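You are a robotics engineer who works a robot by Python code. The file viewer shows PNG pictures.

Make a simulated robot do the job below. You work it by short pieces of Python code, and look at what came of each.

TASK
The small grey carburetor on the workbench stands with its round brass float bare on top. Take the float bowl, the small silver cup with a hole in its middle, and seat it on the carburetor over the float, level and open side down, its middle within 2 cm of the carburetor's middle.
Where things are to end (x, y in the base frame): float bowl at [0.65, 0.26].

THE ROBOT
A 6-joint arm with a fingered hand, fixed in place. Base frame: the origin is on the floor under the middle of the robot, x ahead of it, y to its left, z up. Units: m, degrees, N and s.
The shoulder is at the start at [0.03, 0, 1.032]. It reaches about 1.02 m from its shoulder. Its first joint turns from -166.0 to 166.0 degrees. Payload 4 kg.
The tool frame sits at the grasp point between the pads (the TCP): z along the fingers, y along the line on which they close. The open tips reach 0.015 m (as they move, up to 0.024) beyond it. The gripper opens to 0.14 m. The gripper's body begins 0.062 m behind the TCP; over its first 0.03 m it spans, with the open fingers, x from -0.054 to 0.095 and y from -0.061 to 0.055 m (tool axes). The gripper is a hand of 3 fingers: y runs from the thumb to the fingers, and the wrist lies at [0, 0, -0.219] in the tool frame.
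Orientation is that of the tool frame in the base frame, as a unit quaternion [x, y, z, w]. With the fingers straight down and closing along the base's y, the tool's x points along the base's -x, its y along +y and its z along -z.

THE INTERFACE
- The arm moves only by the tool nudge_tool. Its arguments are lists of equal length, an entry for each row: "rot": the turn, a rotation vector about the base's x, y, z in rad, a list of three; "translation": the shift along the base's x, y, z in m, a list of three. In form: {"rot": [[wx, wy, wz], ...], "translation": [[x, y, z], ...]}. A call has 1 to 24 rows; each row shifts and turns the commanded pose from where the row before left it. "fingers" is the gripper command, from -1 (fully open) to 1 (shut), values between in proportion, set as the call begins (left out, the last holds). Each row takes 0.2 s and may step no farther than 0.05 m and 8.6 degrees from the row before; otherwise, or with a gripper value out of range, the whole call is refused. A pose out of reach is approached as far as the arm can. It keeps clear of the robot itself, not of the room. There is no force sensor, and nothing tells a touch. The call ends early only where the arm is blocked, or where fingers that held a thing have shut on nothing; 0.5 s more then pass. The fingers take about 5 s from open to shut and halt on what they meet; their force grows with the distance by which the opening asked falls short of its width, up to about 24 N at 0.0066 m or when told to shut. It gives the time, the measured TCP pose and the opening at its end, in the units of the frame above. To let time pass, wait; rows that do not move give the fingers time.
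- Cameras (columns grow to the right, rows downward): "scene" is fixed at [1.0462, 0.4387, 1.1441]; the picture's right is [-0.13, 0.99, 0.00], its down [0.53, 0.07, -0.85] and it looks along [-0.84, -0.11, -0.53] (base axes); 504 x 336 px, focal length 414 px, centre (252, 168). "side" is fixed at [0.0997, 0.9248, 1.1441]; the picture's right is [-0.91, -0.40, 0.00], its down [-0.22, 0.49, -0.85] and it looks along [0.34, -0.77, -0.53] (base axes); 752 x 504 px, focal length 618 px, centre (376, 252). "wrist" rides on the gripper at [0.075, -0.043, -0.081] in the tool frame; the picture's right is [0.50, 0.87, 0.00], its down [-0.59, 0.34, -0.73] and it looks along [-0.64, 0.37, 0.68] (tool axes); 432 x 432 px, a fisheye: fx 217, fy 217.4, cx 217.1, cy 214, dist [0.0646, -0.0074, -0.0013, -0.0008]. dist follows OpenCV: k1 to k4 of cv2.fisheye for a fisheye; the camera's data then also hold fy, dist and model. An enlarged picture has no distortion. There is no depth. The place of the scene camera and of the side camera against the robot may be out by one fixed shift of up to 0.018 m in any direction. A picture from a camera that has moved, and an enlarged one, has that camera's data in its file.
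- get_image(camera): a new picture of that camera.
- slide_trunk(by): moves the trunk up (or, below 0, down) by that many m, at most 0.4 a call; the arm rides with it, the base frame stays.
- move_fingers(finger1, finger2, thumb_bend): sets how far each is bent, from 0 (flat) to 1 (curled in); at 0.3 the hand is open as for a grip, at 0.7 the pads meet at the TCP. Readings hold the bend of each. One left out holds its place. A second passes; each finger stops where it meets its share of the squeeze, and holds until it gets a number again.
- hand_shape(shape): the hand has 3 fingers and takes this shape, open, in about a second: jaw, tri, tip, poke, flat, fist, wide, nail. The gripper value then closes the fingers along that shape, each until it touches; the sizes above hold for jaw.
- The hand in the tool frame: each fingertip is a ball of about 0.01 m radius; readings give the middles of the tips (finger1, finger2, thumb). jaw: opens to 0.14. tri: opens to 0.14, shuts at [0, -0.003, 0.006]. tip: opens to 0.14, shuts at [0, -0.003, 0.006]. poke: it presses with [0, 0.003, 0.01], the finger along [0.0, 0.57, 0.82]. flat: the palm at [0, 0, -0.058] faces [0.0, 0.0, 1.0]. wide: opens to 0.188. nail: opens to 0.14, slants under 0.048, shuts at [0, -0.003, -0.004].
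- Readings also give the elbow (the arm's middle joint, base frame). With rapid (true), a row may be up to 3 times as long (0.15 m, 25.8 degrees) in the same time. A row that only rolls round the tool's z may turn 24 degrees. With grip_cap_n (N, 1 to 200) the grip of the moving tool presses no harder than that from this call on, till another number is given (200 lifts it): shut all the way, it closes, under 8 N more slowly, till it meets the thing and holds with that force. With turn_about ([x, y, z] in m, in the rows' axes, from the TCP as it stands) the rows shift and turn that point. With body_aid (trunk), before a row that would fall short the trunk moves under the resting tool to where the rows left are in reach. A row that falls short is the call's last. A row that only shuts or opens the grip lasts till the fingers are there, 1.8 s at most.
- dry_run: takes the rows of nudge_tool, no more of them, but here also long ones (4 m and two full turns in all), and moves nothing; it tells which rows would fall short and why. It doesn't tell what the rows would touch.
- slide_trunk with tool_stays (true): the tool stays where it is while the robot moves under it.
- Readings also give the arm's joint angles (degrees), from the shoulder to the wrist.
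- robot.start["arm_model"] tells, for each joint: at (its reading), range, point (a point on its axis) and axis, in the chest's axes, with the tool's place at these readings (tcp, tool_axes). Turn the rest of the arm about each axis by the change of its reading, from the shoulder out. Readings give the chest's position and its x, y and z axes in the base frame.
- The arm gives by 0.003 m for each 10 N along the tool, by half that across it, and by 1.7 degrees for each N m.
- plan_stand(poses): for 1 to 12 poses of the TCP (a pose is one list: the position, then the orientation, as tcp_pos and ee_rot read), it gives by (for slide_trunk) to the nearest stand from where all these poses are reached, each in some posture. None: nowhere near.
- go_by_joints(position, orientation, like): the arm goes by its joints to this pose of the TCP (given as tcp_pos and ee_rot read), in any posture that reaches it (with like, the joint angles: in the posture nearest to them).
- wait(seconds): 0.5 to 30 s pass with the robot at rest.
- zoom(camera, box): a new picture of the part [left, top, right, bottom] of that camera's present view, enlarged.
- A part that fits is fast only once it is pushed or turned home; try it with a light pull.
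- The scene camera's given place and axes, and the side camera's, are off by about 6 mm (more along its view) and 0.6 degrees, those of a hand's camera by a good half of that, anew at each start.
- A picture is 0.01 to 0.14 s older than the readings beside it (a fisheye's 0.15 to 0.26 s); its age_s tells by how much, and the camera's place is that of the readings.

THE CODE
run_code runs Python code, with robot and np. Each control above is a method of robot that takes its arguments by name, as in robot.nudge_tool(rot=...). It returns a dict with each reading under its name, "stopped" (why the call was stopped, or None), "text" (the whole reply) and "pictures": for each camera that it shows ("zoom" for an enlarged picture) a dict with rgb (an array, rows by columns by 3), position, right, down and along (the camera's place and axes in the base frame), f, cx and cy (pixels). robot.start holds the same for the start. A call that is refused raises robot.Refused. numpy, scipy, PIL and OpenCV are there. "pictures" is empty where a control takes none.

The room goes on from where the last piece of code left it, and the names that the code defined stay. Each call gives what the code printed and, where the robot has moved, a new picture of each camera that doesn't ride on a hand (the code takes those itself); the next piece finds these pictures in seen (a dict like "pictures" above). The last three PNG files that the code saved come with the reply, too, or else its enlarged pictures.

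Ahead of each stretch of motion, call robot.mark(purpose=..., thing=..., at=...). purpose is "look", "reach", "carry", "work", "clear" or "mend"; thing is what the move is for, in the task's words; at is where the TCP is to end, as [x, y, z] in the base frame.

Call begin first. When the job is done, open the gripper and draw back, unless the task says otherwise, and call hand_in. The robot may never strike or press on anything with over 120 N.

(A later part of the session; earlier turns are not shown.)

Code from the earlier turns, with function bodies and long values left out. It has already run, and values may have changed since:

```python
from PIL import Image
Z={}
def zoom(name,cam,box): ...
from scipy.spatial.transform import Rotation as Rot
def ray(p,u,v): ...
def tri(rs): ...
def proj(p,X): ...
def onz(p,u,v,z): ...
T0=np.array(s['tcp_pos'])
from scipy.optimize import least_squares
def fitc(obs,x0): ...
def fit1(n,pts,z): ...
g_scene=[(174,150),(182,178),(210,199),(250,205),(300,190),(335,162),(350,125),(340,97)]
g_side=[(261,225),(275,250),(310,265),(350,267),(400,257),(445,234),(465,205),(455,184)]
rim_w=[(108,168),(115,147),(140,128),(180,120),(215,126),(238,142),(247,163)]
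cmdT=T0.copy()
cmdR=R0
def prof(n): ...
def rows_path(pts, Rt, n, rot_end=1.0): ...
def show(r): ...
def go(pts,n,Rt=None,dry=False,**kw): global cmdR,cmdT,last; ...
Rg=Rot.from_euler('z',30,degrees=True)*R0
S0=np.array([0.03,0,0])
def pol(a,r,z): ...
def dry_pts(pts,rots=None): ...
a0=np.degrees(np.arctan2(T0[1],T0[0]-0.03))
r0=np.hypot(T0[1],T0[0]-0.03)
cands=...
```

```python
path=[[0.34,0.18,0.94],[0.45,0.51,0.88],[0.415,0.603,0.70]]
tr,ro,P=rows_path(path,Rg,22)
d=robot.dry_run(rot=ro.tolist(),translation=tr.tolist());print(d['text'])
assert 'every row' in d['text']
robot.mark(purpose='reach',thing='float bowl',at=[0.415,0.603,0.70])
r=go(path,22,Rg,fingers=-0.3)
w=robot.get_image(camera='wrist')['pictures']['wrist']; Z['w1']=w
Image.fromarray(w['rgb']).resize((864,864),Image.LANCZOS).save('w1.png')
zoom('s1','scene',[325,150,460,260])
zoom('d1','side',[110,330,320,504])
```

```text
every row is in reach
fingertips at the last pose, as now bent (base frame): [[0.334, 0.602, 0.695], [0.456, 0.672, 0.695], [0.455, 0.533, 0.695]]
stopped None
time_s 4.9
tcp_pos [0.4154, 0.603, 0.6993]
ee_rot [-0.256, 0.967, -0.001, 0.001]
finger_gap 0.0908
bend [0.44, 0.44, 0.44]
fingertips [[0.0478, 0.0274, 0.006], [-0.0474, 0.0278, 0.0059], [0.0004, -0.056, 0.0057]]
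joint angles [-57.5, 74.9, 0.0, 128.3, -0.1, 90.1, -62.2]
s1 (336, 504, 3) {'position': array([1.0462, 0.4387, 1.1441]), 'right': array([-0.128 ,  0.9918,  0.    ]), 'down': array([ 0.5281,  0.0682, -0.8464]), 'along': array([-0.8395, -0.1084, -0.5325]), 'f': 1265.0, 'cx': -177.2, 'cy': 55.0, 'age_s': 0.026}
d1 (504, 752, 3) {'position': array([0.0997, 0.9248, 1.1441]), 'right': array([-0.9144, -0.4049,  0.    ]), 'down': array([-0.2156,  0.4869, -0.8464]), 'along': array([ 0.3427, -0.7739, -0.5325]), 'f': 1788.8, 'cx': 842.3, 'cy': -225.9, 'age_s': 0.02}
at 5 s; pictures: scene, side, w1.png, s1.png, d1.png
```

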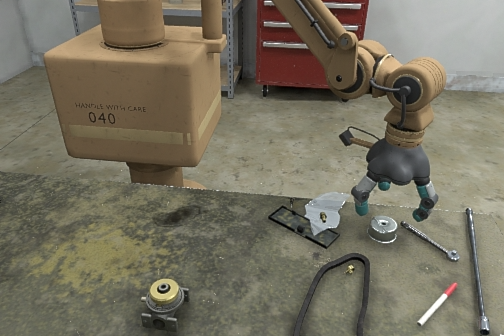

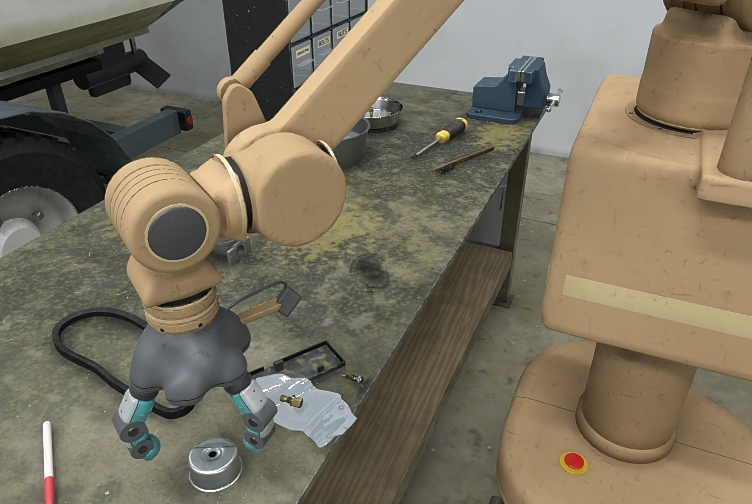

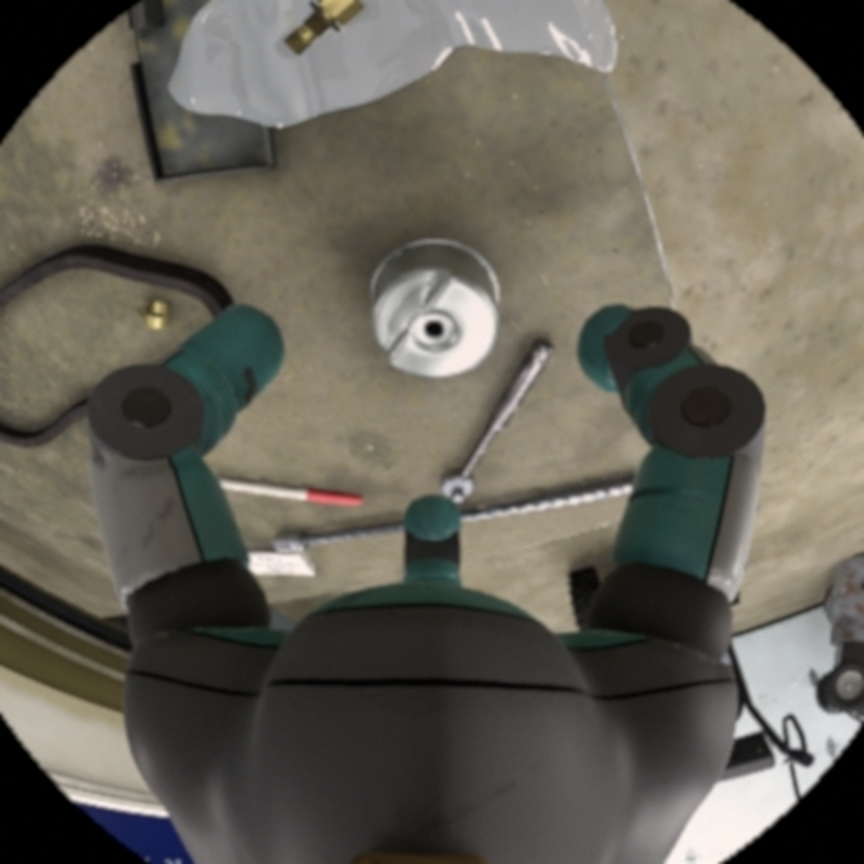

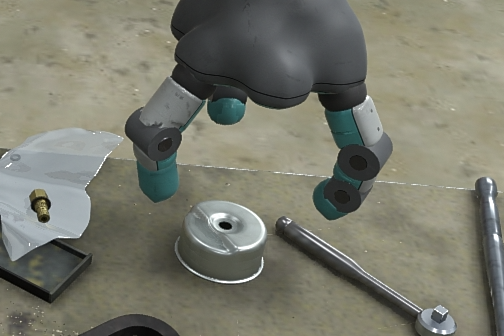

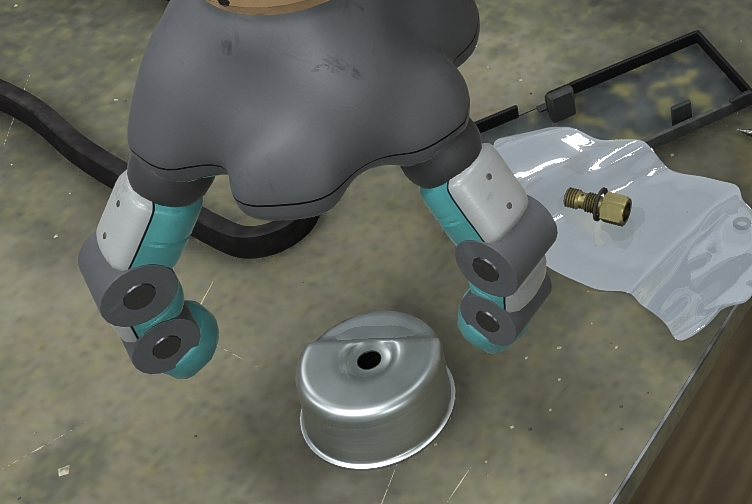

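```python
def tipsof(r): return Rot.from_quat(r['ee_rot']).apply(np.array(r['fingertips']))+np.array(r['tcp_pos'])
tp=tipsof(last);print(tp)
for n in ['s1','d1']: print(n,proj(Z[n],tp))
print('w',proj(Z['w1'],tp)*2)
print('f1',tri([ray(Z['s1'],226,107),ray(Z['d1'],487,324)]))
print('f2',tri([ray(Z['s1'],333,199),ray(Z['d1'],187,345)]))
zoom('w1z','wrist',[172,110,262,200])
zoom('s1z','scene',[345,175,445,245])
zoom('d1z','side',[120,400,280,500])
```

```text
[[0.36031878 0.60315106 0.69316512]
 [0.4428502  0.65060336 0.69339943]
 [0.44277467 0.55412953 0.69373634]]
s1 [[220.47593711 103.61750002]
 [325.26583887 190.13990769]
 [153.27239848 176.33405365]]
d1 [[508.03981115 296.39741717]
 [205.77978891 320.29785359]
 [387.99216868 126.00425793]]
w [[617.14083431 339.82651862]
 [432.6664784  516.50330516]
 [241.26666526 338.84313202]]
f1 (array([0.36149908, 0.60964106, 0.68972267]), [np.float64(0.003226580562557255), np.float64(0.003226580562557429)])
f2 (array([0.44494352, 0.65663446, 0.68845557]), [np.float64(0.001278913001167429), np.float64(0.0012789130011673778)])
w1z (432, 432, 3) {'position': array([0.3697, 0.527 , 0.7807]), 'right': array([-0.8633,  0.5046, -0.0022]), 'down': array([0.3423, 0.5888, 0.7323]), 'along': array([ 0.3707,  0.6314, -0.6811]), 'f': 955.2, 'cx': 216.3, 'cy': 493.4, 'age_s': 0.197}
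s1z (336, 504, 3) {'position': array([1.0462, 0.4387, 1.1441]), 'right': array([-0.128 ,  0.9918,  0.    ]), 'down': array([ 0.5281,  0.0682, -0.8464]), 'along': array([-0.8395, -0.1084, -0.5325]), 'f': 1987.9, 'cx': -434.4, 'cy': -33.6, 'age_s': 0.026}
d1z (504, 752, 3) {'position': array([0.0997, 0.9248, 1.1441]), 'right': array([-0.9144, -0.4049,  0.    ]), 'down': array([-0.2156,  0.4869, -0.8464]), 'along': array([ 0.3427, -0.7739, -0.5325]), 'f': 2902.6, 'cx': 1203.2, 'cy': -678.6, 'age_s': 0.02}
at 5 s; pictures: w1z.png, s1z.png, d1z.png
```

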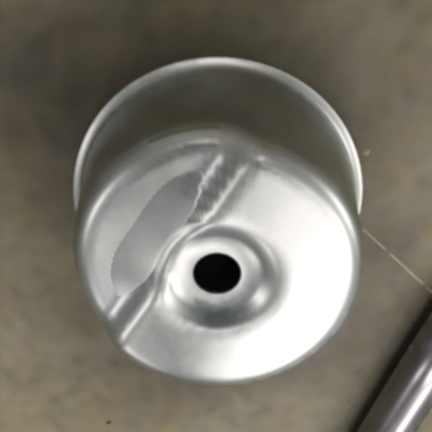

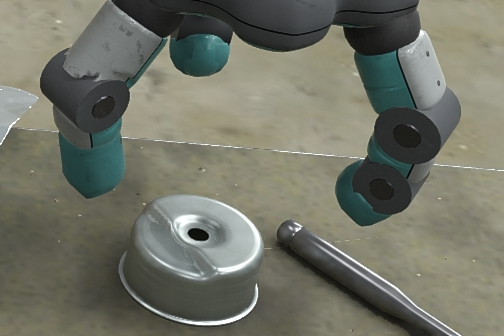

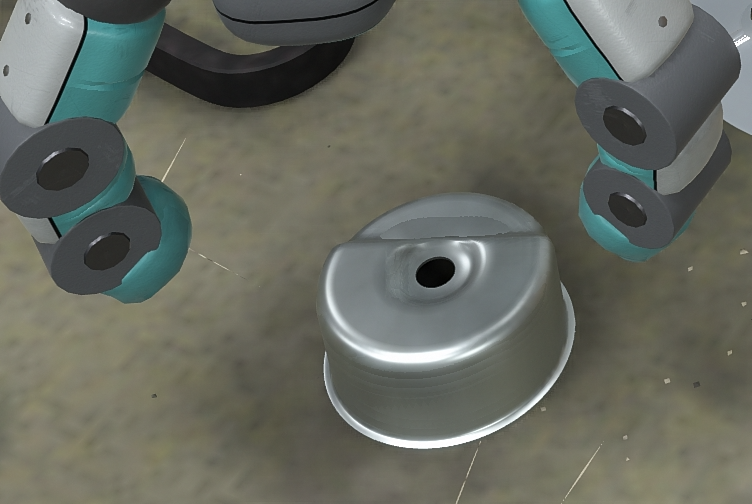

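```python
rim_w1=[(73,190),(80,150),(105,108),(150,71),(215,56),(270,66),(320,98),(350,140),(363,195)]
for z in [0.612,0.615,0.618,0.621,0.624]: print(z,fit1('w1z',rim_w1,z),fit1('w0z',rim_w,z)[0])
print('hole',tri([ray(Z['w0z'],181,212.5),ray(Z['w1z'],217,273)]))
for z in [0.638,0.641,0.644,0.647]: print(onz(Z['w1z'],217,273,z))
for n,(u,v) in dict(end=(545,345)).items(): print(n,onz(Z['w1'],u/2,v/2,0.625))
from PIL import ImageDraw
def circ(c,r,z,n=90):
    a=np.linspace(0,2*np.pi,n);return np.c_[c[0]+r*np.cos(a),c[1]+r*np.sin(a),np.full(n,z)]
def overlay(name,curves,out,sc=2):
    p=Z[name];im=Image.fromarray(p['rgb']);im=im.resize((im.width*sc,im.height*sc),Image.LANCZOS);D=ImageDraw.Draw(im)
    for C,col in curves:
        for u,v in proj(p,C)*sc: D.ellipse([u-1,v-1,u+1,v+1],fill=col)
    im.save(out)
c=[0.4191,0.6097]
overlay('b_side',[(circ(c,0.0269,0.618),'red'),(circ(c,0.025,0.642),'lime'),(circ(c,0.022,0.646),'yellow'),(circ(c,0.004,0.6425,20),'cyan')],'o1.png',1)
c=[0.4169,0.6068]
overlay('b_scene',[(circ(c,0.0269,0.618),'red'),(circ(c,0.025,0.642),'lime'),(circ(c,0.022,0.646),'yellow'),(circ(c,0.004,0.6425,20),'cyan')],'o2.png',2)
```

```text
0.612 (array([0.4193, 0.6115, 0.028 ]), array([ 0. , -0.1, -0.2,  0.2,  0.2,  0. , -0.2, -0.3,  0.3])) [0.426  0.6112 0.0274]
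0.615 (array([0.4184, 0.61  , 0.0275]), array([ 0. , -0.1, -0.2,  0.2,  0.2,  0. , -0.2, -0.3,  0.3])) [0.4232 0.609  0.0272]
0.618 (array([0.4175, 0.6085, 0.027 ]), array([ 0. , -0.1, -0.2,  0.2,  0.2,  0. , -0.2, -0.2,  0.3])) [0.4204 0.6068 0.027 ]
0.621 (array([0.4166, 0.607 , 0.0265]), array([ 0. , -0.1, -0.2,  0.2,  0.2,  0. , -0.2, -0.2,  0.3])) [0.4176 0.6046 0.0267]
0.624 (array([0.4157, 0.6055, 0.026 ]), array([ 0. , -0.1, -0.2,  0.2,  0.2,  0. , -0.2, -0.2,  0.3])) [0.4148 0.6024 0.0265]
hole (array([0.41619105, 0.60471343, 0.64534707]), [np.float64(0.0011234719603538277), np.float64(0.0011234719603537674)])
[0.41856417 0.61024796 0.638     ]
[0.41753689 0.60849782 0.641     ]
[0.41650962 0.60674769 0.644     ]
[0.41548234 0.60499756 0.647     ]
end [0.3842027  0.64928823 0.625     ]
at 5 s; pictures: o1.png, o2.png
```

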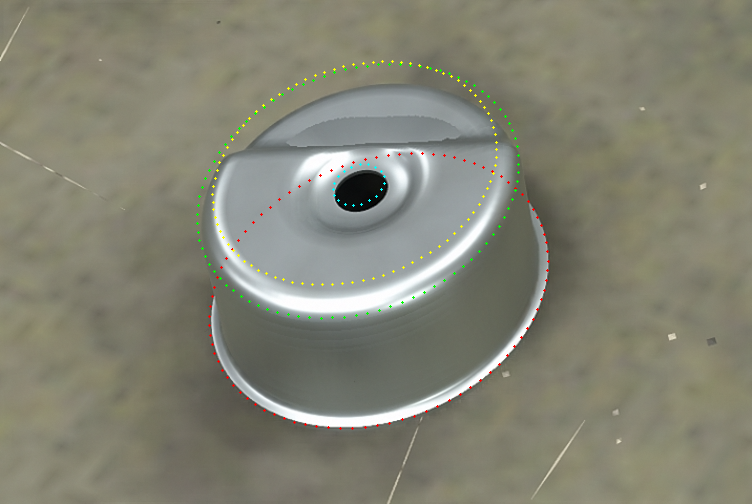

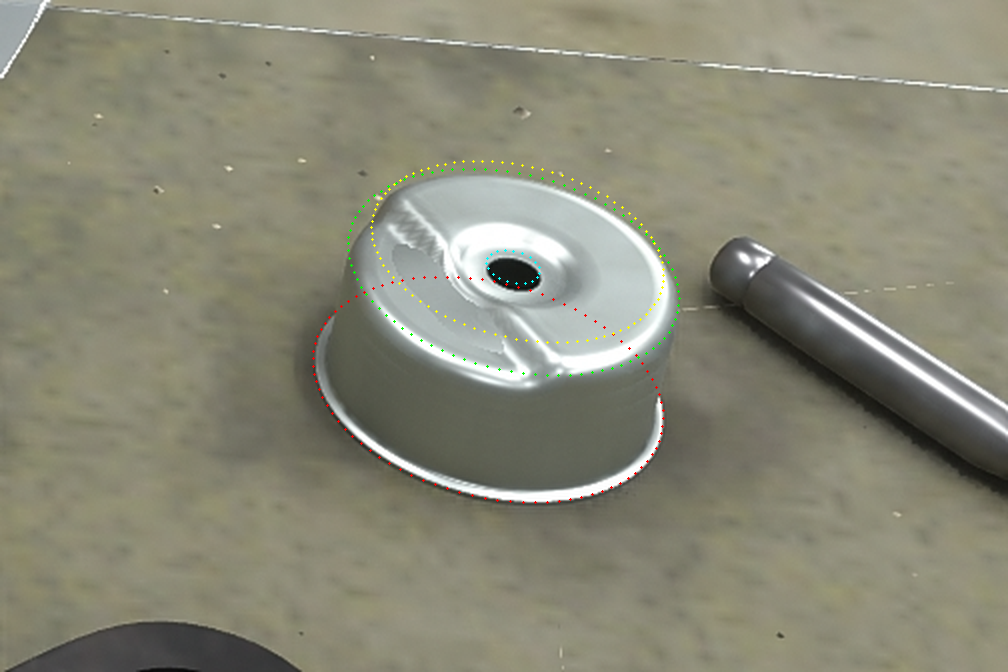

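```python
robot.mark(purpose='reach',thing='float bowl',at=[0.416,0.6048,0.6415])
r=go([[0.4158,0.6048,0.68],[0.4158,0.6048,0.642]],6)
zoom('w2z','wrist',[110,140,325,290])
zoom('s2z','scene',[335,180,435,260])
zoom('d2z','side',[130,404,300,504])
```

```text
stopped None
time_s 6.7
tcp_pos [0.4161, 0.6056, 0.6422]
ee_rot [-0.256, 0.967, -0.001, 0.001]
finger_gap 0.0908
bend [0.44, 0.44, 0.44]
fingertips [[0.0478, 0.0274, 0.006], [-0.0474, 0.0278, 0.0059], [0.0004, -0.056, 0.0057]]
joint angles [-57.5, 82.7, 0.0, 130.1, -0.1, 90.1, -62.2]
w2z (432, 432, 3) {'position': array([0.3725, 0.5299, 0.7244]), 'right': array([-0.8638,  0.5038, -0.0022]), 'down': array([0.3415, 0.5889, 0.7326]), 'along': array([ 0.3703,  0.632 , -0.6808]), 'f': 392.1, 'cx': 214.9, 'cy': 213.7, 'age_s': 0.202}
s2z (336, 504, 3) {'position': array([1.0462, 0.4387, 1.1441]), 'right': array([-0.128 ,  0.9918,  0.    ]), 'down': array([ 0.5281,  0.0682, -0.8464]), 'along': array([-0.8395, -0.1084, -0.5325]), 'f': 1739.4, 'cx': -306.6, 'cy': -50.4, 'age_s': 0.031}
d2z (504, 752, 3) {'position': array([0.0997, 0.9248, 1.1441]), 'right': array([-0.9144, -0.4049,  0.    ]), 'down': array([-0.2156,  0.4869, -0.8464]), 'along': array([ 0.3427, -0.7739, -0.5325]), 'f': 2731.8, 'cx': 1088.2, 'cy': -610.7, 'age_s': 0.025}
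at 7 s; pictures: scene, side, w2z.png, s2z.png, d2z.png
```

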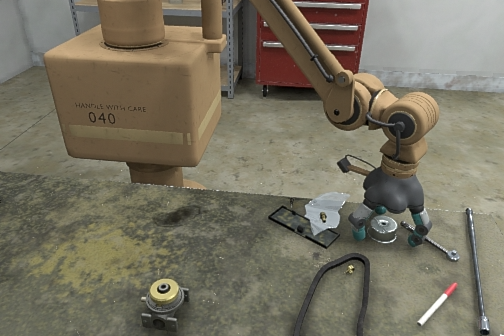

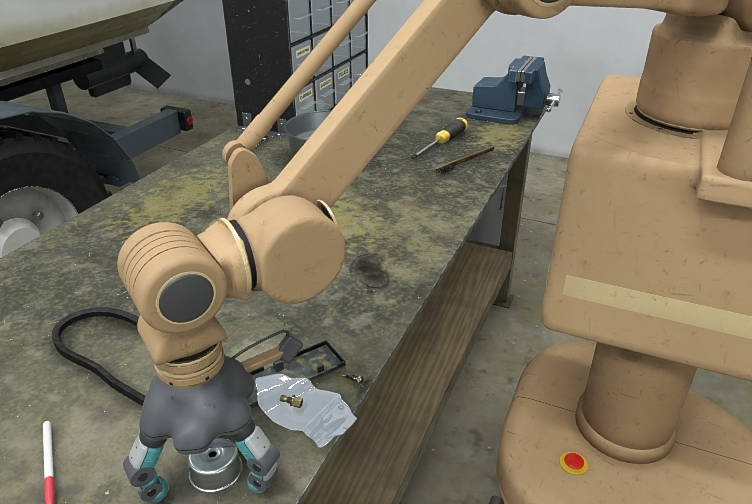

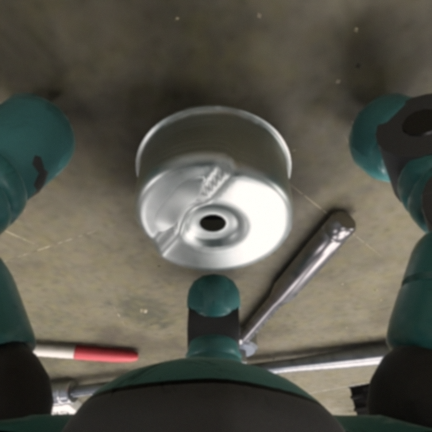

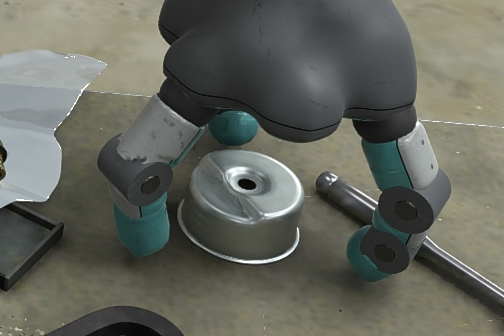

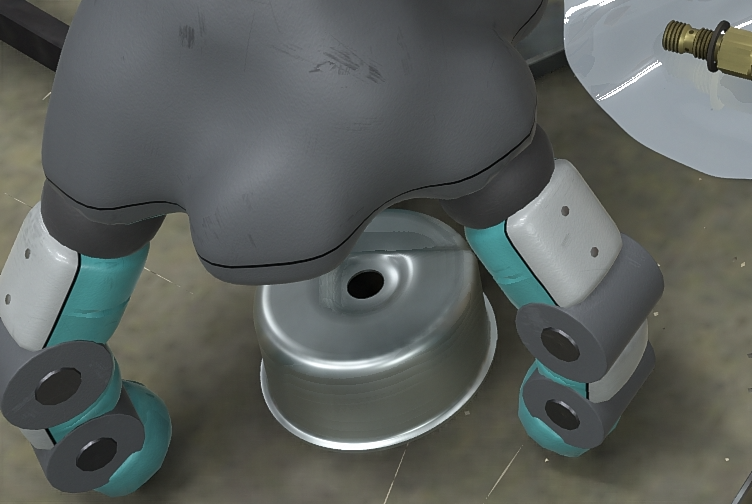

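```python
rim_w2=[(135,170),(140,143),(160,120),(190,108),(215,105),(250,112),(275,129),(288,150),(292,172)]
for z in [0.618,0.621,0.624]: print(z,fit1('w2z',rim_w2,z))
print('hole',tri([ray(Z['w2z'],212.5,223),ray(Z['w1z'],217,273)]))
r=robot.nudge_tool(rot=[[0,0,0]],translation=[[0,0,0]],fingers=1,grip_cap_n=10);show(r);last=r
print(r['text'])
zoom('w3z','wrist',[130,140,305,290])
zoom('s3z','scene',[335,180,435,260])
zoom('d3z','side',[130,404,300,504])
```

```text
0.618 (array([0.4203, 0.6102, 0.0279]), array([-0.1, -0. ,  0.2, -0.1,  0.1,  0.1, -0.1, -0.3,  0.3]))
0.621 (array([0.419 , 0.6079, 0.0272]), array([-0.1, -0. ,  0.2, -0.1,  0.1,  0.1, -0.1, -0.3,  0.3]))
0.624 (array([0.4177, 0.6057, 0.0264]), array([-0.1, -0. ,  0.2, -0.1,  0.1,  0.1, -0.1, -0.3,  0.3]))
hole (array([0.41549004, 0.60346176, 0.64892147]), [np.float64(0.0007842690513712134), np.float64(0.0007842690513712547)])
stopped None
time_s 9.1
tcp_pos [0.4161, 0.6056, 0.6423]
ee_rot [-0.256, 0.967, -0.001, 0.001]
finger_gap 0.0453
bend [0.57, 0.57, 0.57]
fingertips [[0.0294, 0.0175, 0.0065], [-0.0279, 0.0157, 0.0062], [0.0, -0.0328, 0.0052]]
joint angles [-57.5, 82.7, 0.0, 130.1, -0.1, 90.1, -62.2]
time_s: 9.1
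tcp_pos: [0.4161, 0.6056, 0.6423]
ee_rot: [-0.256, 0.967, -0.001, 0.001]
finger_gap: 0.0453
shape: jaw
bend: [0.57, 0.57, 0.57]
fingertips: [[0.0294, 0.0175, 0.0065], [-0.0279, 0.0157, 0.0062], [0.0, -0.0328, 0.0052]]
joint angles: [-57.5, 82.7, 0.0, 130.1, -0.1, 90.1, -62.2]
elbow: [0.2251, 0.3065, 1.0791]
joints allow a turn about the tool's z of: [230.0, -110.0]
trunk travel left (down, up): [-0.032, 0.558]
chest position: [0.0006, 0.0003, 1.0312]
chest axes: [[1.0, 0.0, -0.0002], [0.0, 1.0, -0.0004], [0.0002, 0.0004, 1.0]]
w3z (432, 432, 3) {'position': array([0.3725, 0.5299, 0.7244]), 'right': array([-0.8638,  0.5038, -0.0023]), 'down': array([0.3415, 0.589 , 0.7325]), 'along': array([ 0.3704,  0.6319, -0.6808]), 'f': 494.1, 'cx': 214.8, 'cy': 213.1, 'age_s': 0.192}
s3z (336, 504, 3) {'position': array([1.0462, 0.4387, 1.1441]), 'right': array([-0.128 ,  0.9918,  0.    ]), 'down': array([ 0.5281,  0.0682, -0.8464]), 'along': array([-0.8395, -0.1084, -0.5325]), 'f': 1739.4, 'cx': -306.6, 'cy': -50.4, 'age_s': 0.021}
d3z (504, 752, 3) {'position': array([0.0997, 0.9248, 1.1441]), 'right': array([-0.9144, -0.4049,  0.    ]), 'down': array([-0.2156,  0.4869, -0.8464]), 'along': array([ 0.3427, -0.7739, -0.5325]), 'f': 2731.8, 'cx': 1088.2, 'cy': -610.7, 'age_s': 0.048}
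at 9 s; pictures: scene, side, w3z.png, s3z.png, d3z.png
```

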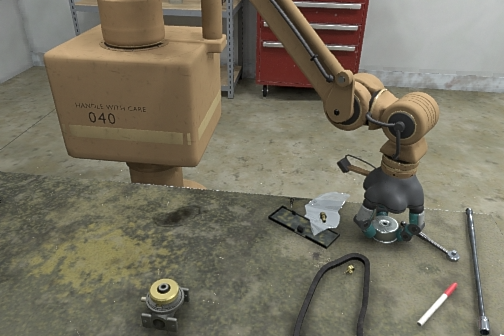

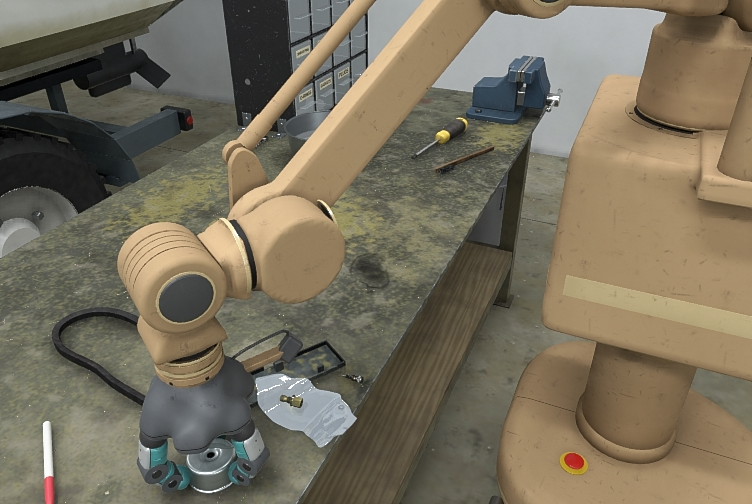

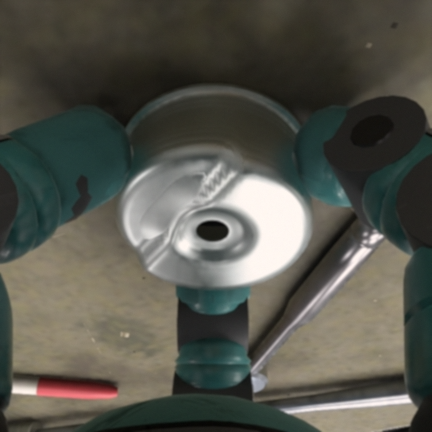

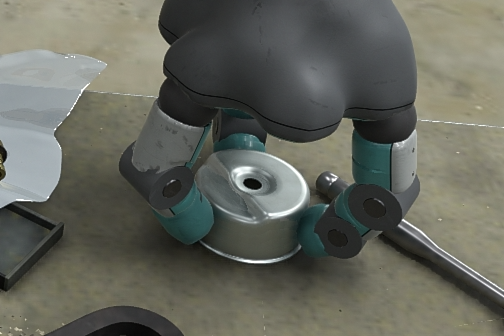

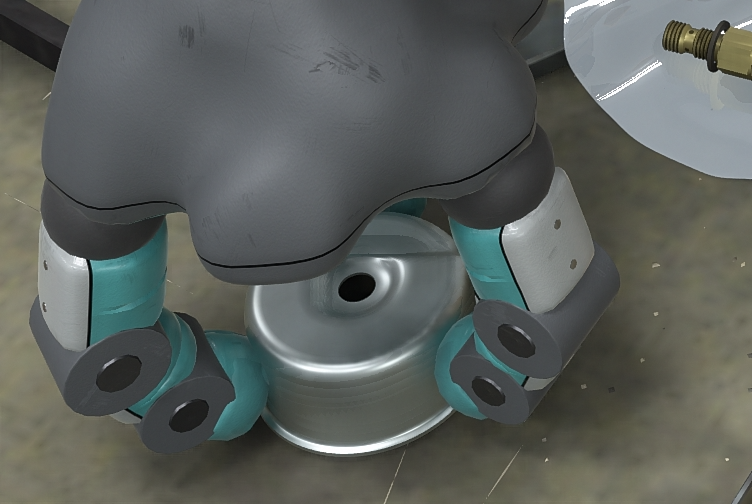

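```python
grip_r=last
path=[[0.416,0.605,0.79],[0.52,0.45,0.78],[0.645,0.265,0.78],[0.649,0.258,0.735]]
tr,ro,P=rows_path(path,Rg,20)
d=robot.dry_run(rot=ro.tolist(),translation=tr.tolist());print(d['text'],np.linalg.norm(tr,axis=1).max());print(np.round(P,3))
assert 'every row' in d['text']
robot.mark(purpose='carry',thing='float bowl',at=[0.649,0.258,0.735])
r=go(path,20)
zoom('w4z','wrist',[140,100,295,255])
zoom('s4z','scene',[100,220,230,336])
zoom('d4z','side',[150,130,290,275])
```

```text
every row is in reach
fingertips at the last pose, as now bent (base frame): [[0.615, 0.258, 0.73], [0.665, 0.286, 0.73], [0.666, 0.229, 0.731]] 0.03863779681335645
[[0.416 0.605 0.642]
 [0.416 0.605 0.645]
 [0.416 0.604 0.654]
 [0.417 0.603 0.669]
 [0.421 0.598 0.688]
 [0.428 0.587 0.71 ]
 [0.44  0.569 0.73 ]
 [0.456 0.545 0.746]
 [0.475 0.517 0.757]
 [0.495 0.487 0.765]
 [0.517 0.455 0.77 ]
 [0.538 0.423 0.772]
 [0.559 0.392 0.772]
 [0.579 0.362 0.771]
 [0.598 0.335 0.768]
 [0.614 0.31  0.764]
 [0.628 0.29  0.759]
 [0.638 0.274 0.752]
 [0.646 0.263 0.745]
 [0.649 0.259 0.738]
 [0.649 0.258 0.735]]
stopped None
time_s 13.5
tcp_pos [0.6495, 0.2576, 0.7356]
ee_rot [-0.256, 0.967, -0.001, 0.001]
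finger_gap 0.0453
bend [0.57, 0.58, 0.57]
fingertips [[0.0281, 0.0161, 0.0063], [-0.0284, 0.0165, 0.0051], [0.0, -0.0328, 0.0052]]
joint angles [-22.6, 64.5, 0.0, 134.1, -0.1, 90.0, -97.1]
w4z (432, 432, 3) {'position': array([0.6046, 0.1811, 0.8182]), 'right': array([-0.8632,  0.5048, -0.0015]), 'down': array([0.3424, 0.5877, 0.7331]), 'along': array([ 0.3709,  0.6323, -0.6801]), 'f': 537.9, 'cx': 214.6, 'cy': 321.3, 'age_s': 0.18}
s4z (336, 504, 3) {'position': array([1.0462, 0.4387, 1.1441]), 'right': array([-0.128 ,  0.9918,  0.    ]), 'down': array([ 0.5281,  0.0682, -0.8464]), 'along': array([-0.8395, -0.1084, -0.5325]), 'f': 1199.6, 'cx': 504.0, 'cy': -150.6, 'age_s': 0.043}
d4z (504, 752, 3) {'position': array([0.0997, 0.9248, 1.1441]), 'right': array([-0.9144, -0.4049,  0.    ]), 'down': array([-0.2156,  0.4869, -0.8464]), 'along': array([ 0.3427, -0.7739, -0.5325]), 'f': 2146.6, 'cx': 918.2, 'cy': 424.1, 'age_s': 0.037}
at 13 s; pictures: scene, side, w4z.png, s4z.png, d4z.png
```

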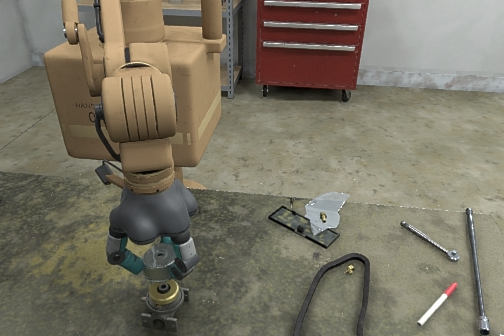

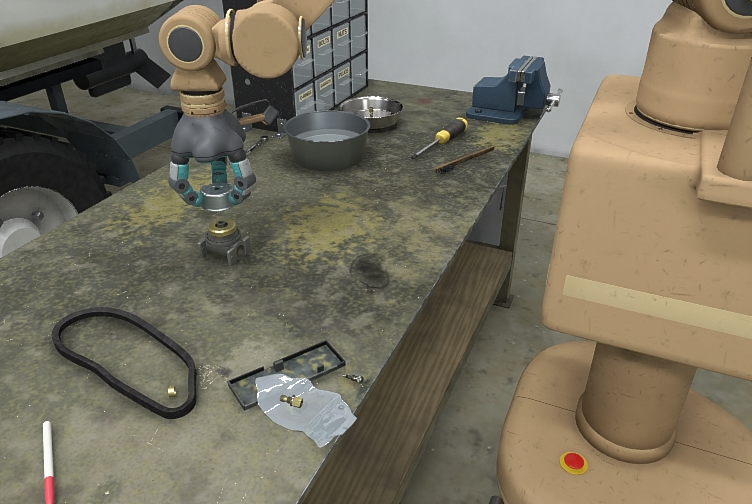

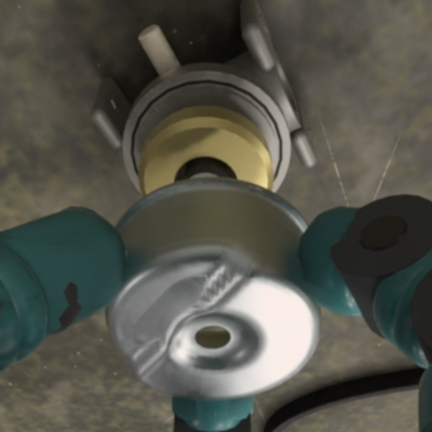

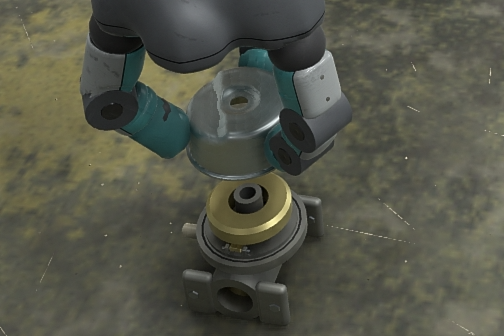

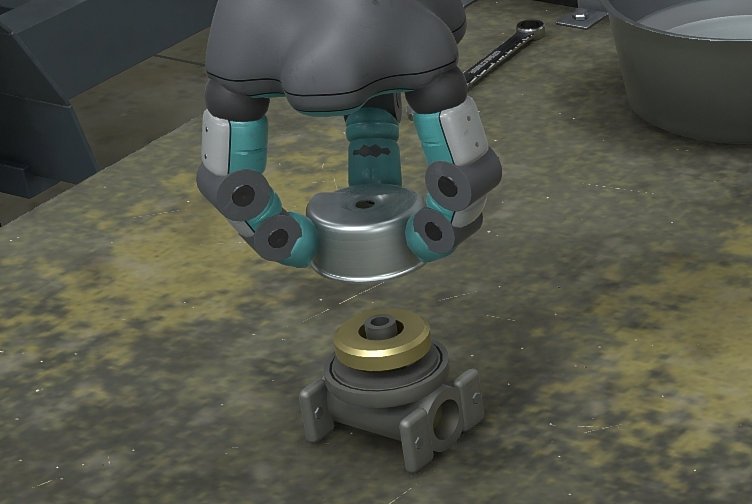

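```python
zoom('s5z','scene',[120,236,204,292])
zoom('d5z','side',[160,170,286,254])
zoom('w5z','wrist',[172,115,258,201])
for n in ['s5z','d5z','w5z']:
    im=Image.open(n+'.png');im.resize((im.width*2,im.height*2),Image.LANCZOS).save(n+'.png')
```

```text
s5z (336, 504, 3) {'position': array([1.0462, 0.4387, 1.1441]), 'right': array([-0.128 ,  0.9918,  0.    ]), 'down': array([ 0.5281,  0.0682, -0.8464]), 'along': array([-0.8395, -0.1084, -0.5325]), 'f': 2484.8, 'cx': 792.0, 'cy': -408.0, 'age_s': 0.043}
d5z (504, 752, 3) {'position': array([0.0997, 0.9248, 1.1441]), 'right': array([-0.9144, -0.4049,  0.    ]), 'down': array([-0.2156,  0.4869, -0.8464]), 'along': array([ 0.3427, -0.7739, -0.5325]), 'f': 3685.8, 'cx': 1289.1, 'cy': 490.7, 'age_s': 0.037}
w5z (432, 432, 3) {'position': array([0.6046, 0.1811, 0.8182]), 'right': array([-0.8632,  0.5048, -0.0015]), 'down': array([0.3424, 0.5877, 0.7331]), 'along': array([ 0.3709,  0.6323, -0.6801]), 'f': 1007.2, 'cx': 226.4, 'cy': 492.1, 'age_s': 0.18}
at 13 s; pictures: s5z.png, d5z.png, w5z.png
```

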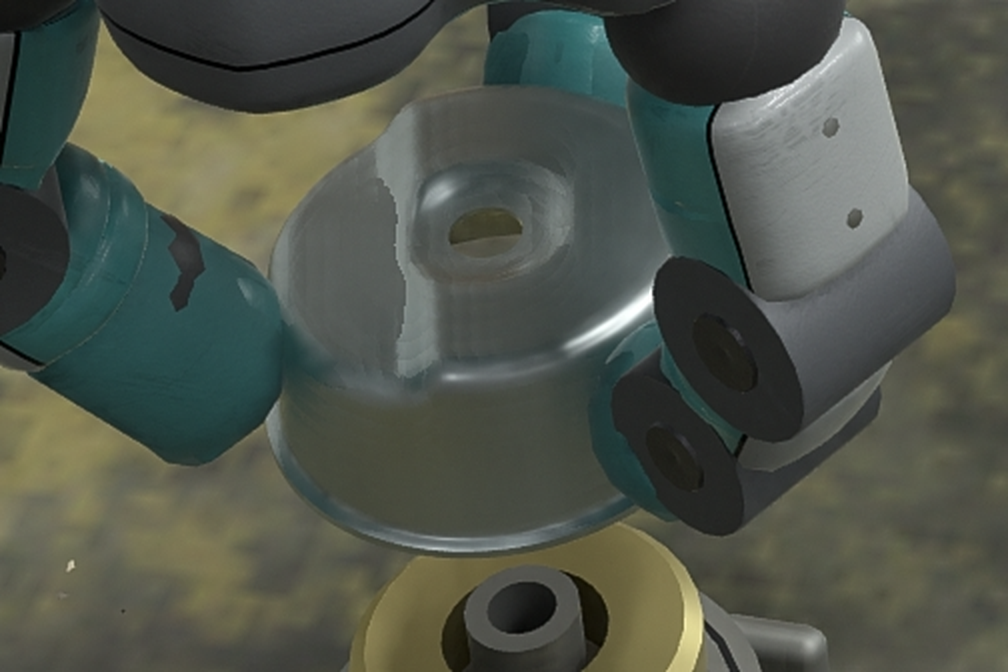

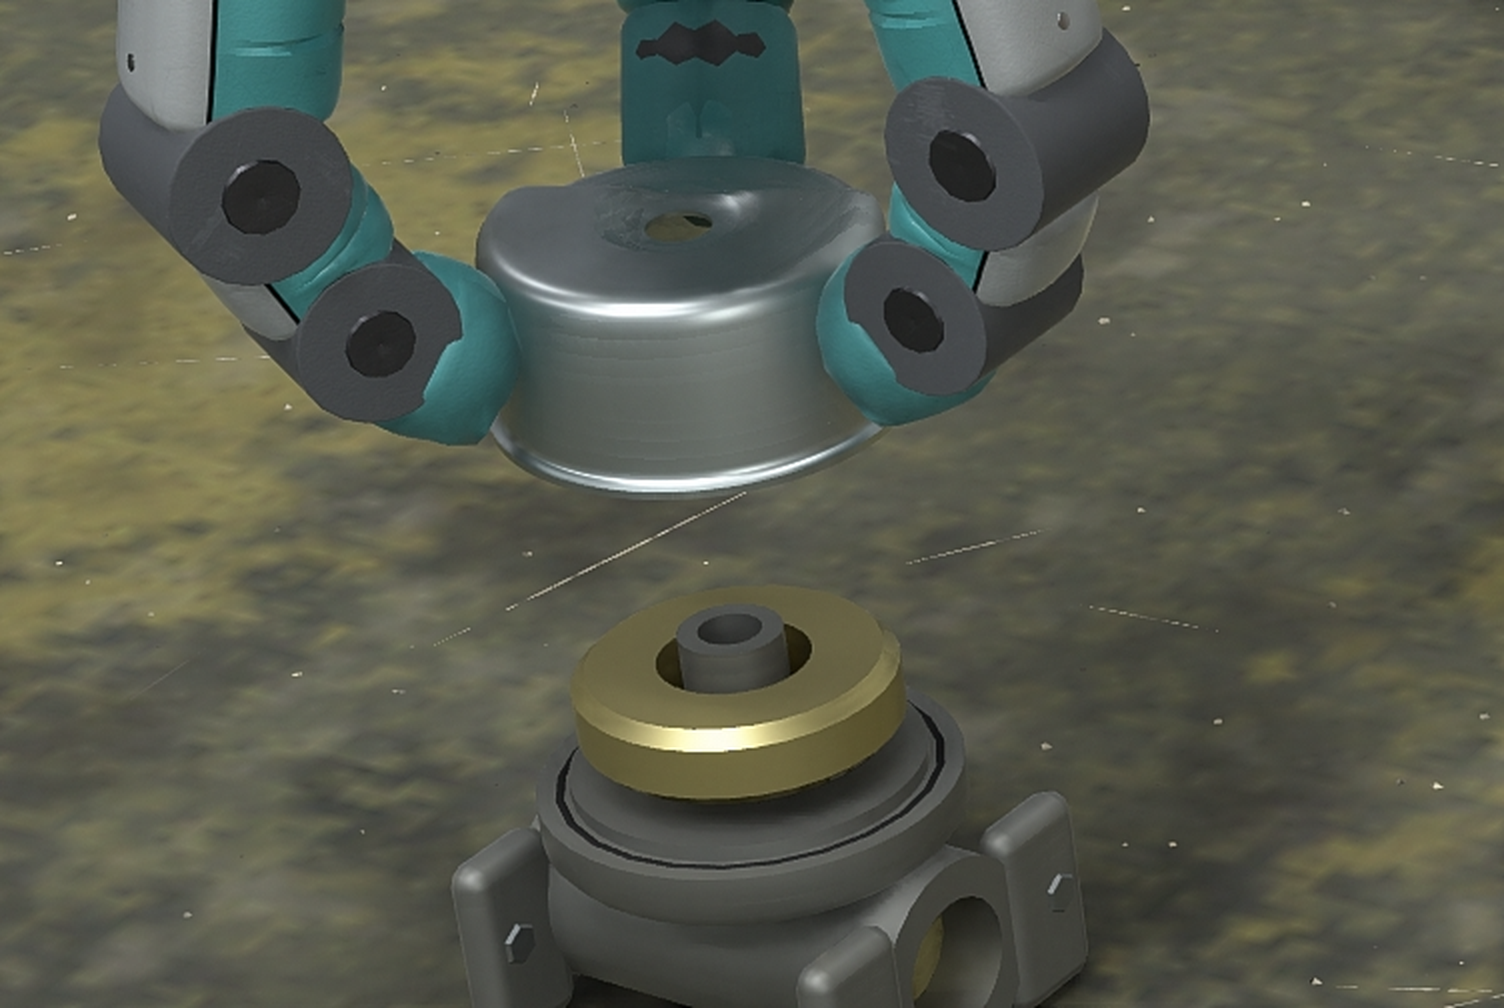

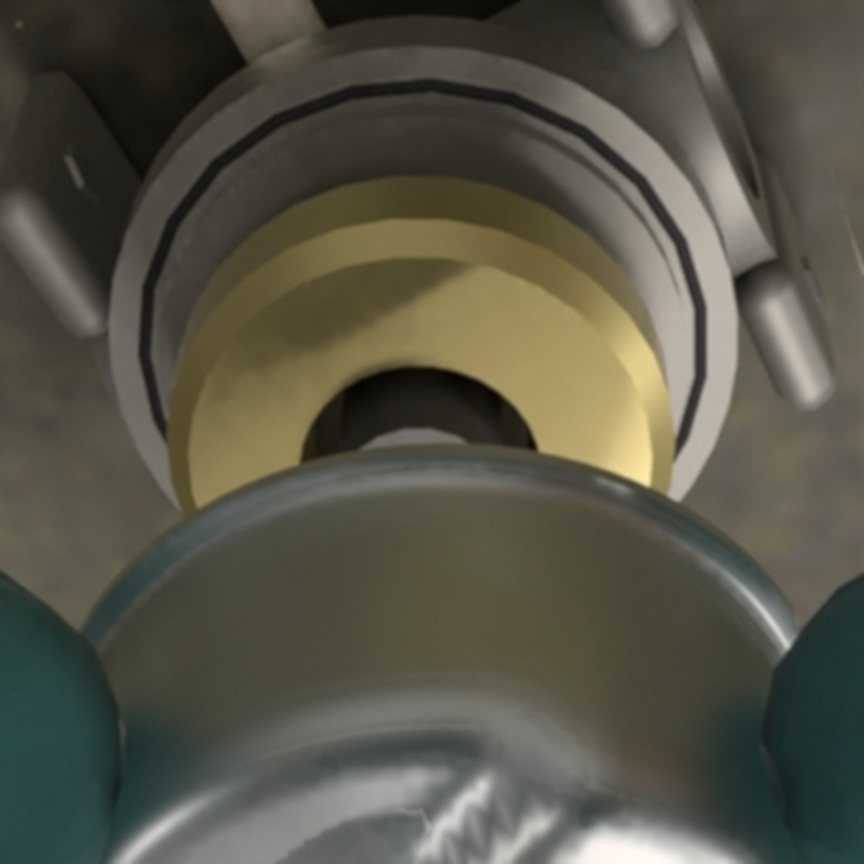

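```python
H=lambda L:[(u/2,v/2) for u,v in L]
print('hole',tri([ray(Z['s5z'],243,115),ray(Z['d5z'],339,113)]))
print('stem',tri([ray(Z['s5z'],260.7,303.5),ray(Z['d5z'],364.7,314)]))
rimobs=dict(s5z=H([(267,425),(282,474),(330,520),(400,548),(470,556),(540,549),(600,530),(636,508)]),
 d5z=H([(490,435),(520,468),(580,490),(660,499),(740,491),(820,467),(880,434)]),
 w5z=H([(83,626),(130,561),(200,505),(300,463),(440,443),(560,457),(670,497),(750,556),(800,620)]))
holeobs=dict(s5z=(243,115),d5z=(339,113),w4z=(212.5,336))
gobs=dict(c_scene=g_scene,c_side=g_side,d5z=H([(560,785),(575,826),(620,854),(700,867),(790,856),(870,826),(925,785),(941,745),(925,711)]),
 w5z=H([(160,425),(145,350),(155,270),(200,185),(280,120),(350,93),(432,85),(510,98),(580,130),(640,182),(683,248),(701,320),(698,385),(683,440)]))
stemobs=dict(s5z=(260.7,303.5),d5z=(364.7,314))
camof=lambda n:0 if n[0]=='s' or n.endswith('scene') else (1 if n[0]=='d' or n.endswith('side') else 2)
def solve(rimobs,holeobs,gobs,stemobs,b0):
    def res(x):
        b=x[0:3];nrm=np.array([x[3],x[4],1]);nrm/=np.linalg.norm(nrm);c=x[5:8];off=x[8:17].reshape(3,3);rb,rg,hh,hs=x[17:21];o_=[]
        for n,L in rimobs.items():
            for u,v in L:
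                o,d=ray(Z[n],u,v);o=o+off[camof(n)];P=o+d*((b-o)@nrm)/(d@nrm);o_.append((np.linalg.norm(P-b)-rb)/3e-4)
        for n,(u,v) in holeobs.items():
            o,d=ray(Z[n],u,v);o=o+off[camof(n)];o_+=list(np.cross(b+hh*nrm-o,d)/2e-4)
        for n,L in gobs.items():
            for u,v in L:
                o,d=ray(Z[n],u,v);o=o+off[camof(n)];P=o+d*(c[2]-o[2])/d[2];o_.append((np.linalg.norm(P-c)-rg)/3e-4)
        for n,(u,v) in stemobs.items():
            o,d=ray(Z[n],u,v);o=o+off[camof(n)];o_+=list(np.cross(c+[0,0,hs]-o,d)/2e-4)
        o_+=list(off[0]/0.008)+list(off[1]/0.008)+list(off[2]/0.002)+[(rb-0.0267)/4e-4,(hh-0.0237)/7e-4]
        return np.array(o_)
    r=least_squares(res,np.r_[b0,0,0,0.65,0.26,0.657,np.zeros(9),0.0268,0.025,0.0238,0.023],x_scale=1e-3)
    x=r.x;Cv=np.linalg.inv(r.jac.T@r.jac);A=np.zeros((3,len(x)));A[:,5:8]=np.eye(3);A[:,0:3]=-np.eye(3)
    print('bowl',x[:3].round(4),'tilt deg',np.degrees(x[3:5]).round(1),'carb',x[5:8].round(4));print('carb-bowl mm',(1000*(x[5:8]-x[:3])).round(1),'+-',(1000*np.sqrt(np.diag(A@Cv@A.T))).round(1));print(x[8:17].round(4),x[17:].round(4),'rms',np.sqrt(np.mean(r.fun**2)))
    return x
x=solve(rimobs,holeobs,gobs,stemobs,[0.65,0.258,0.715])
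```

```text
hole (array([0.64908644, 0.26286357, 0.73759531]), [np.float64(0.0034157778177582388), np.float64(0.00341577781775801)])
stem (array([0.65201676, 0.26109551, 0.67851935]), [np.float64(0.003385153089045722), np.float64(0.003385153089045743)])
bowl [0.6519 0.261  0.7128] tilt deg [-0.3  1.7] carb [0.6543 0.2604 0.6571]
carb-bowl mm [  2.4  -0.7 -55.7] +- [0.2 0.2 0.4]
[ 0.0005  0.0002 -0.0065  0.0012 -0.0035  0.0011 -0.0001  0.0002  0.0003] [0.0267 0.0246 0.0237 0.0207] rms 0.9335445886255659
at 13 s; pictures: none, as the robot has not moved
```

```python
Rp=Rot.from_rotvec(np.radians([1.6,0.2,0]))*cmdR
tgt=cmdT+[0.0025,-0.0013,-0.0455]
robot.mark(purpose='carry',thing='float bowl',at=[float(tgt[0]),float(tgt[1]),0.679])
r=go([[tgt[0],tgt[1],cmdT[2]-0.004],[tgt[0],tgt[1],cmdT[2]-0.012],tgt],9,Rp)
zoom('s6z','scene',[120,266,204,322])
zoom('d6z','side',[160,186,286,270])
zoom('w6z','wrist',[167,140,267,240])
for n in ['s6z','d6z','w6z']:
    im=Image.open(n+'.png');im.resize((im.width*2,im.height*2),Image.LANCZOS).save(n+'.png')
```

```text
stopped None
time_s 15.5
tcp_pos [0.6522, 0.2562, 0.6883]
ee_rot [-0.259, 0.966, 0.014, 0.001]
finger_gap 0.0453
bend [0.57, 0.58, 0.57]
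fingertips [[0.0281, 0.0161, 0.0063], [-0.0284, 0.0165, 0.0051], [0.0, -0.0328, 0.0052]]
joint angles [-21.9, 70.3, 0.0, 137.2, 1.6, 89.7, -98.2]
s6z (336, 504, 3) {'position': array([1.0462, 0.4387, 1.1441]), 'right': array([-0.128 ,  0.9918,  0.    ]), 'down': array([ 0.5281,  0.0682, -0.8464]), 'along': array([-0.8395, -0.1084, -0.5325]), 'f': 2484.8, 'cx': 792.0, 'cy': -588.0, 'age_s': 0.032}
d6z (504, 752, 3) {'position': array([0.0997, 0.9248, 1.1441]), 'right': array([-0.9144, -0.4049,  0.    ]), 'down': array([-0.2156,  0.4869, -0.8464]), 'along': array([ 0.3427, -0.7739, -0.5325]), 'f': 3685.8, 'cx': 1289.1, 'cy': 395.2, 'age_s': 0.026}
w6z (432, 432, 3) {'position': array([0.6084, 0.1794, 0.7682]), 'right': array([-0.8667,  0.4984,  0.0178]), 'down': array([0.342 , 0.568 , 0.7486]), 'along': array([ 0.3631,  0.6549, -0.6627]), 'f': 895.3, 'cx': 216.3, 'cy': 320.7, 'age_s': 0.203}
at 16 s; pictures: scene, side, s6z.png, d6z.png, w6z.png
```

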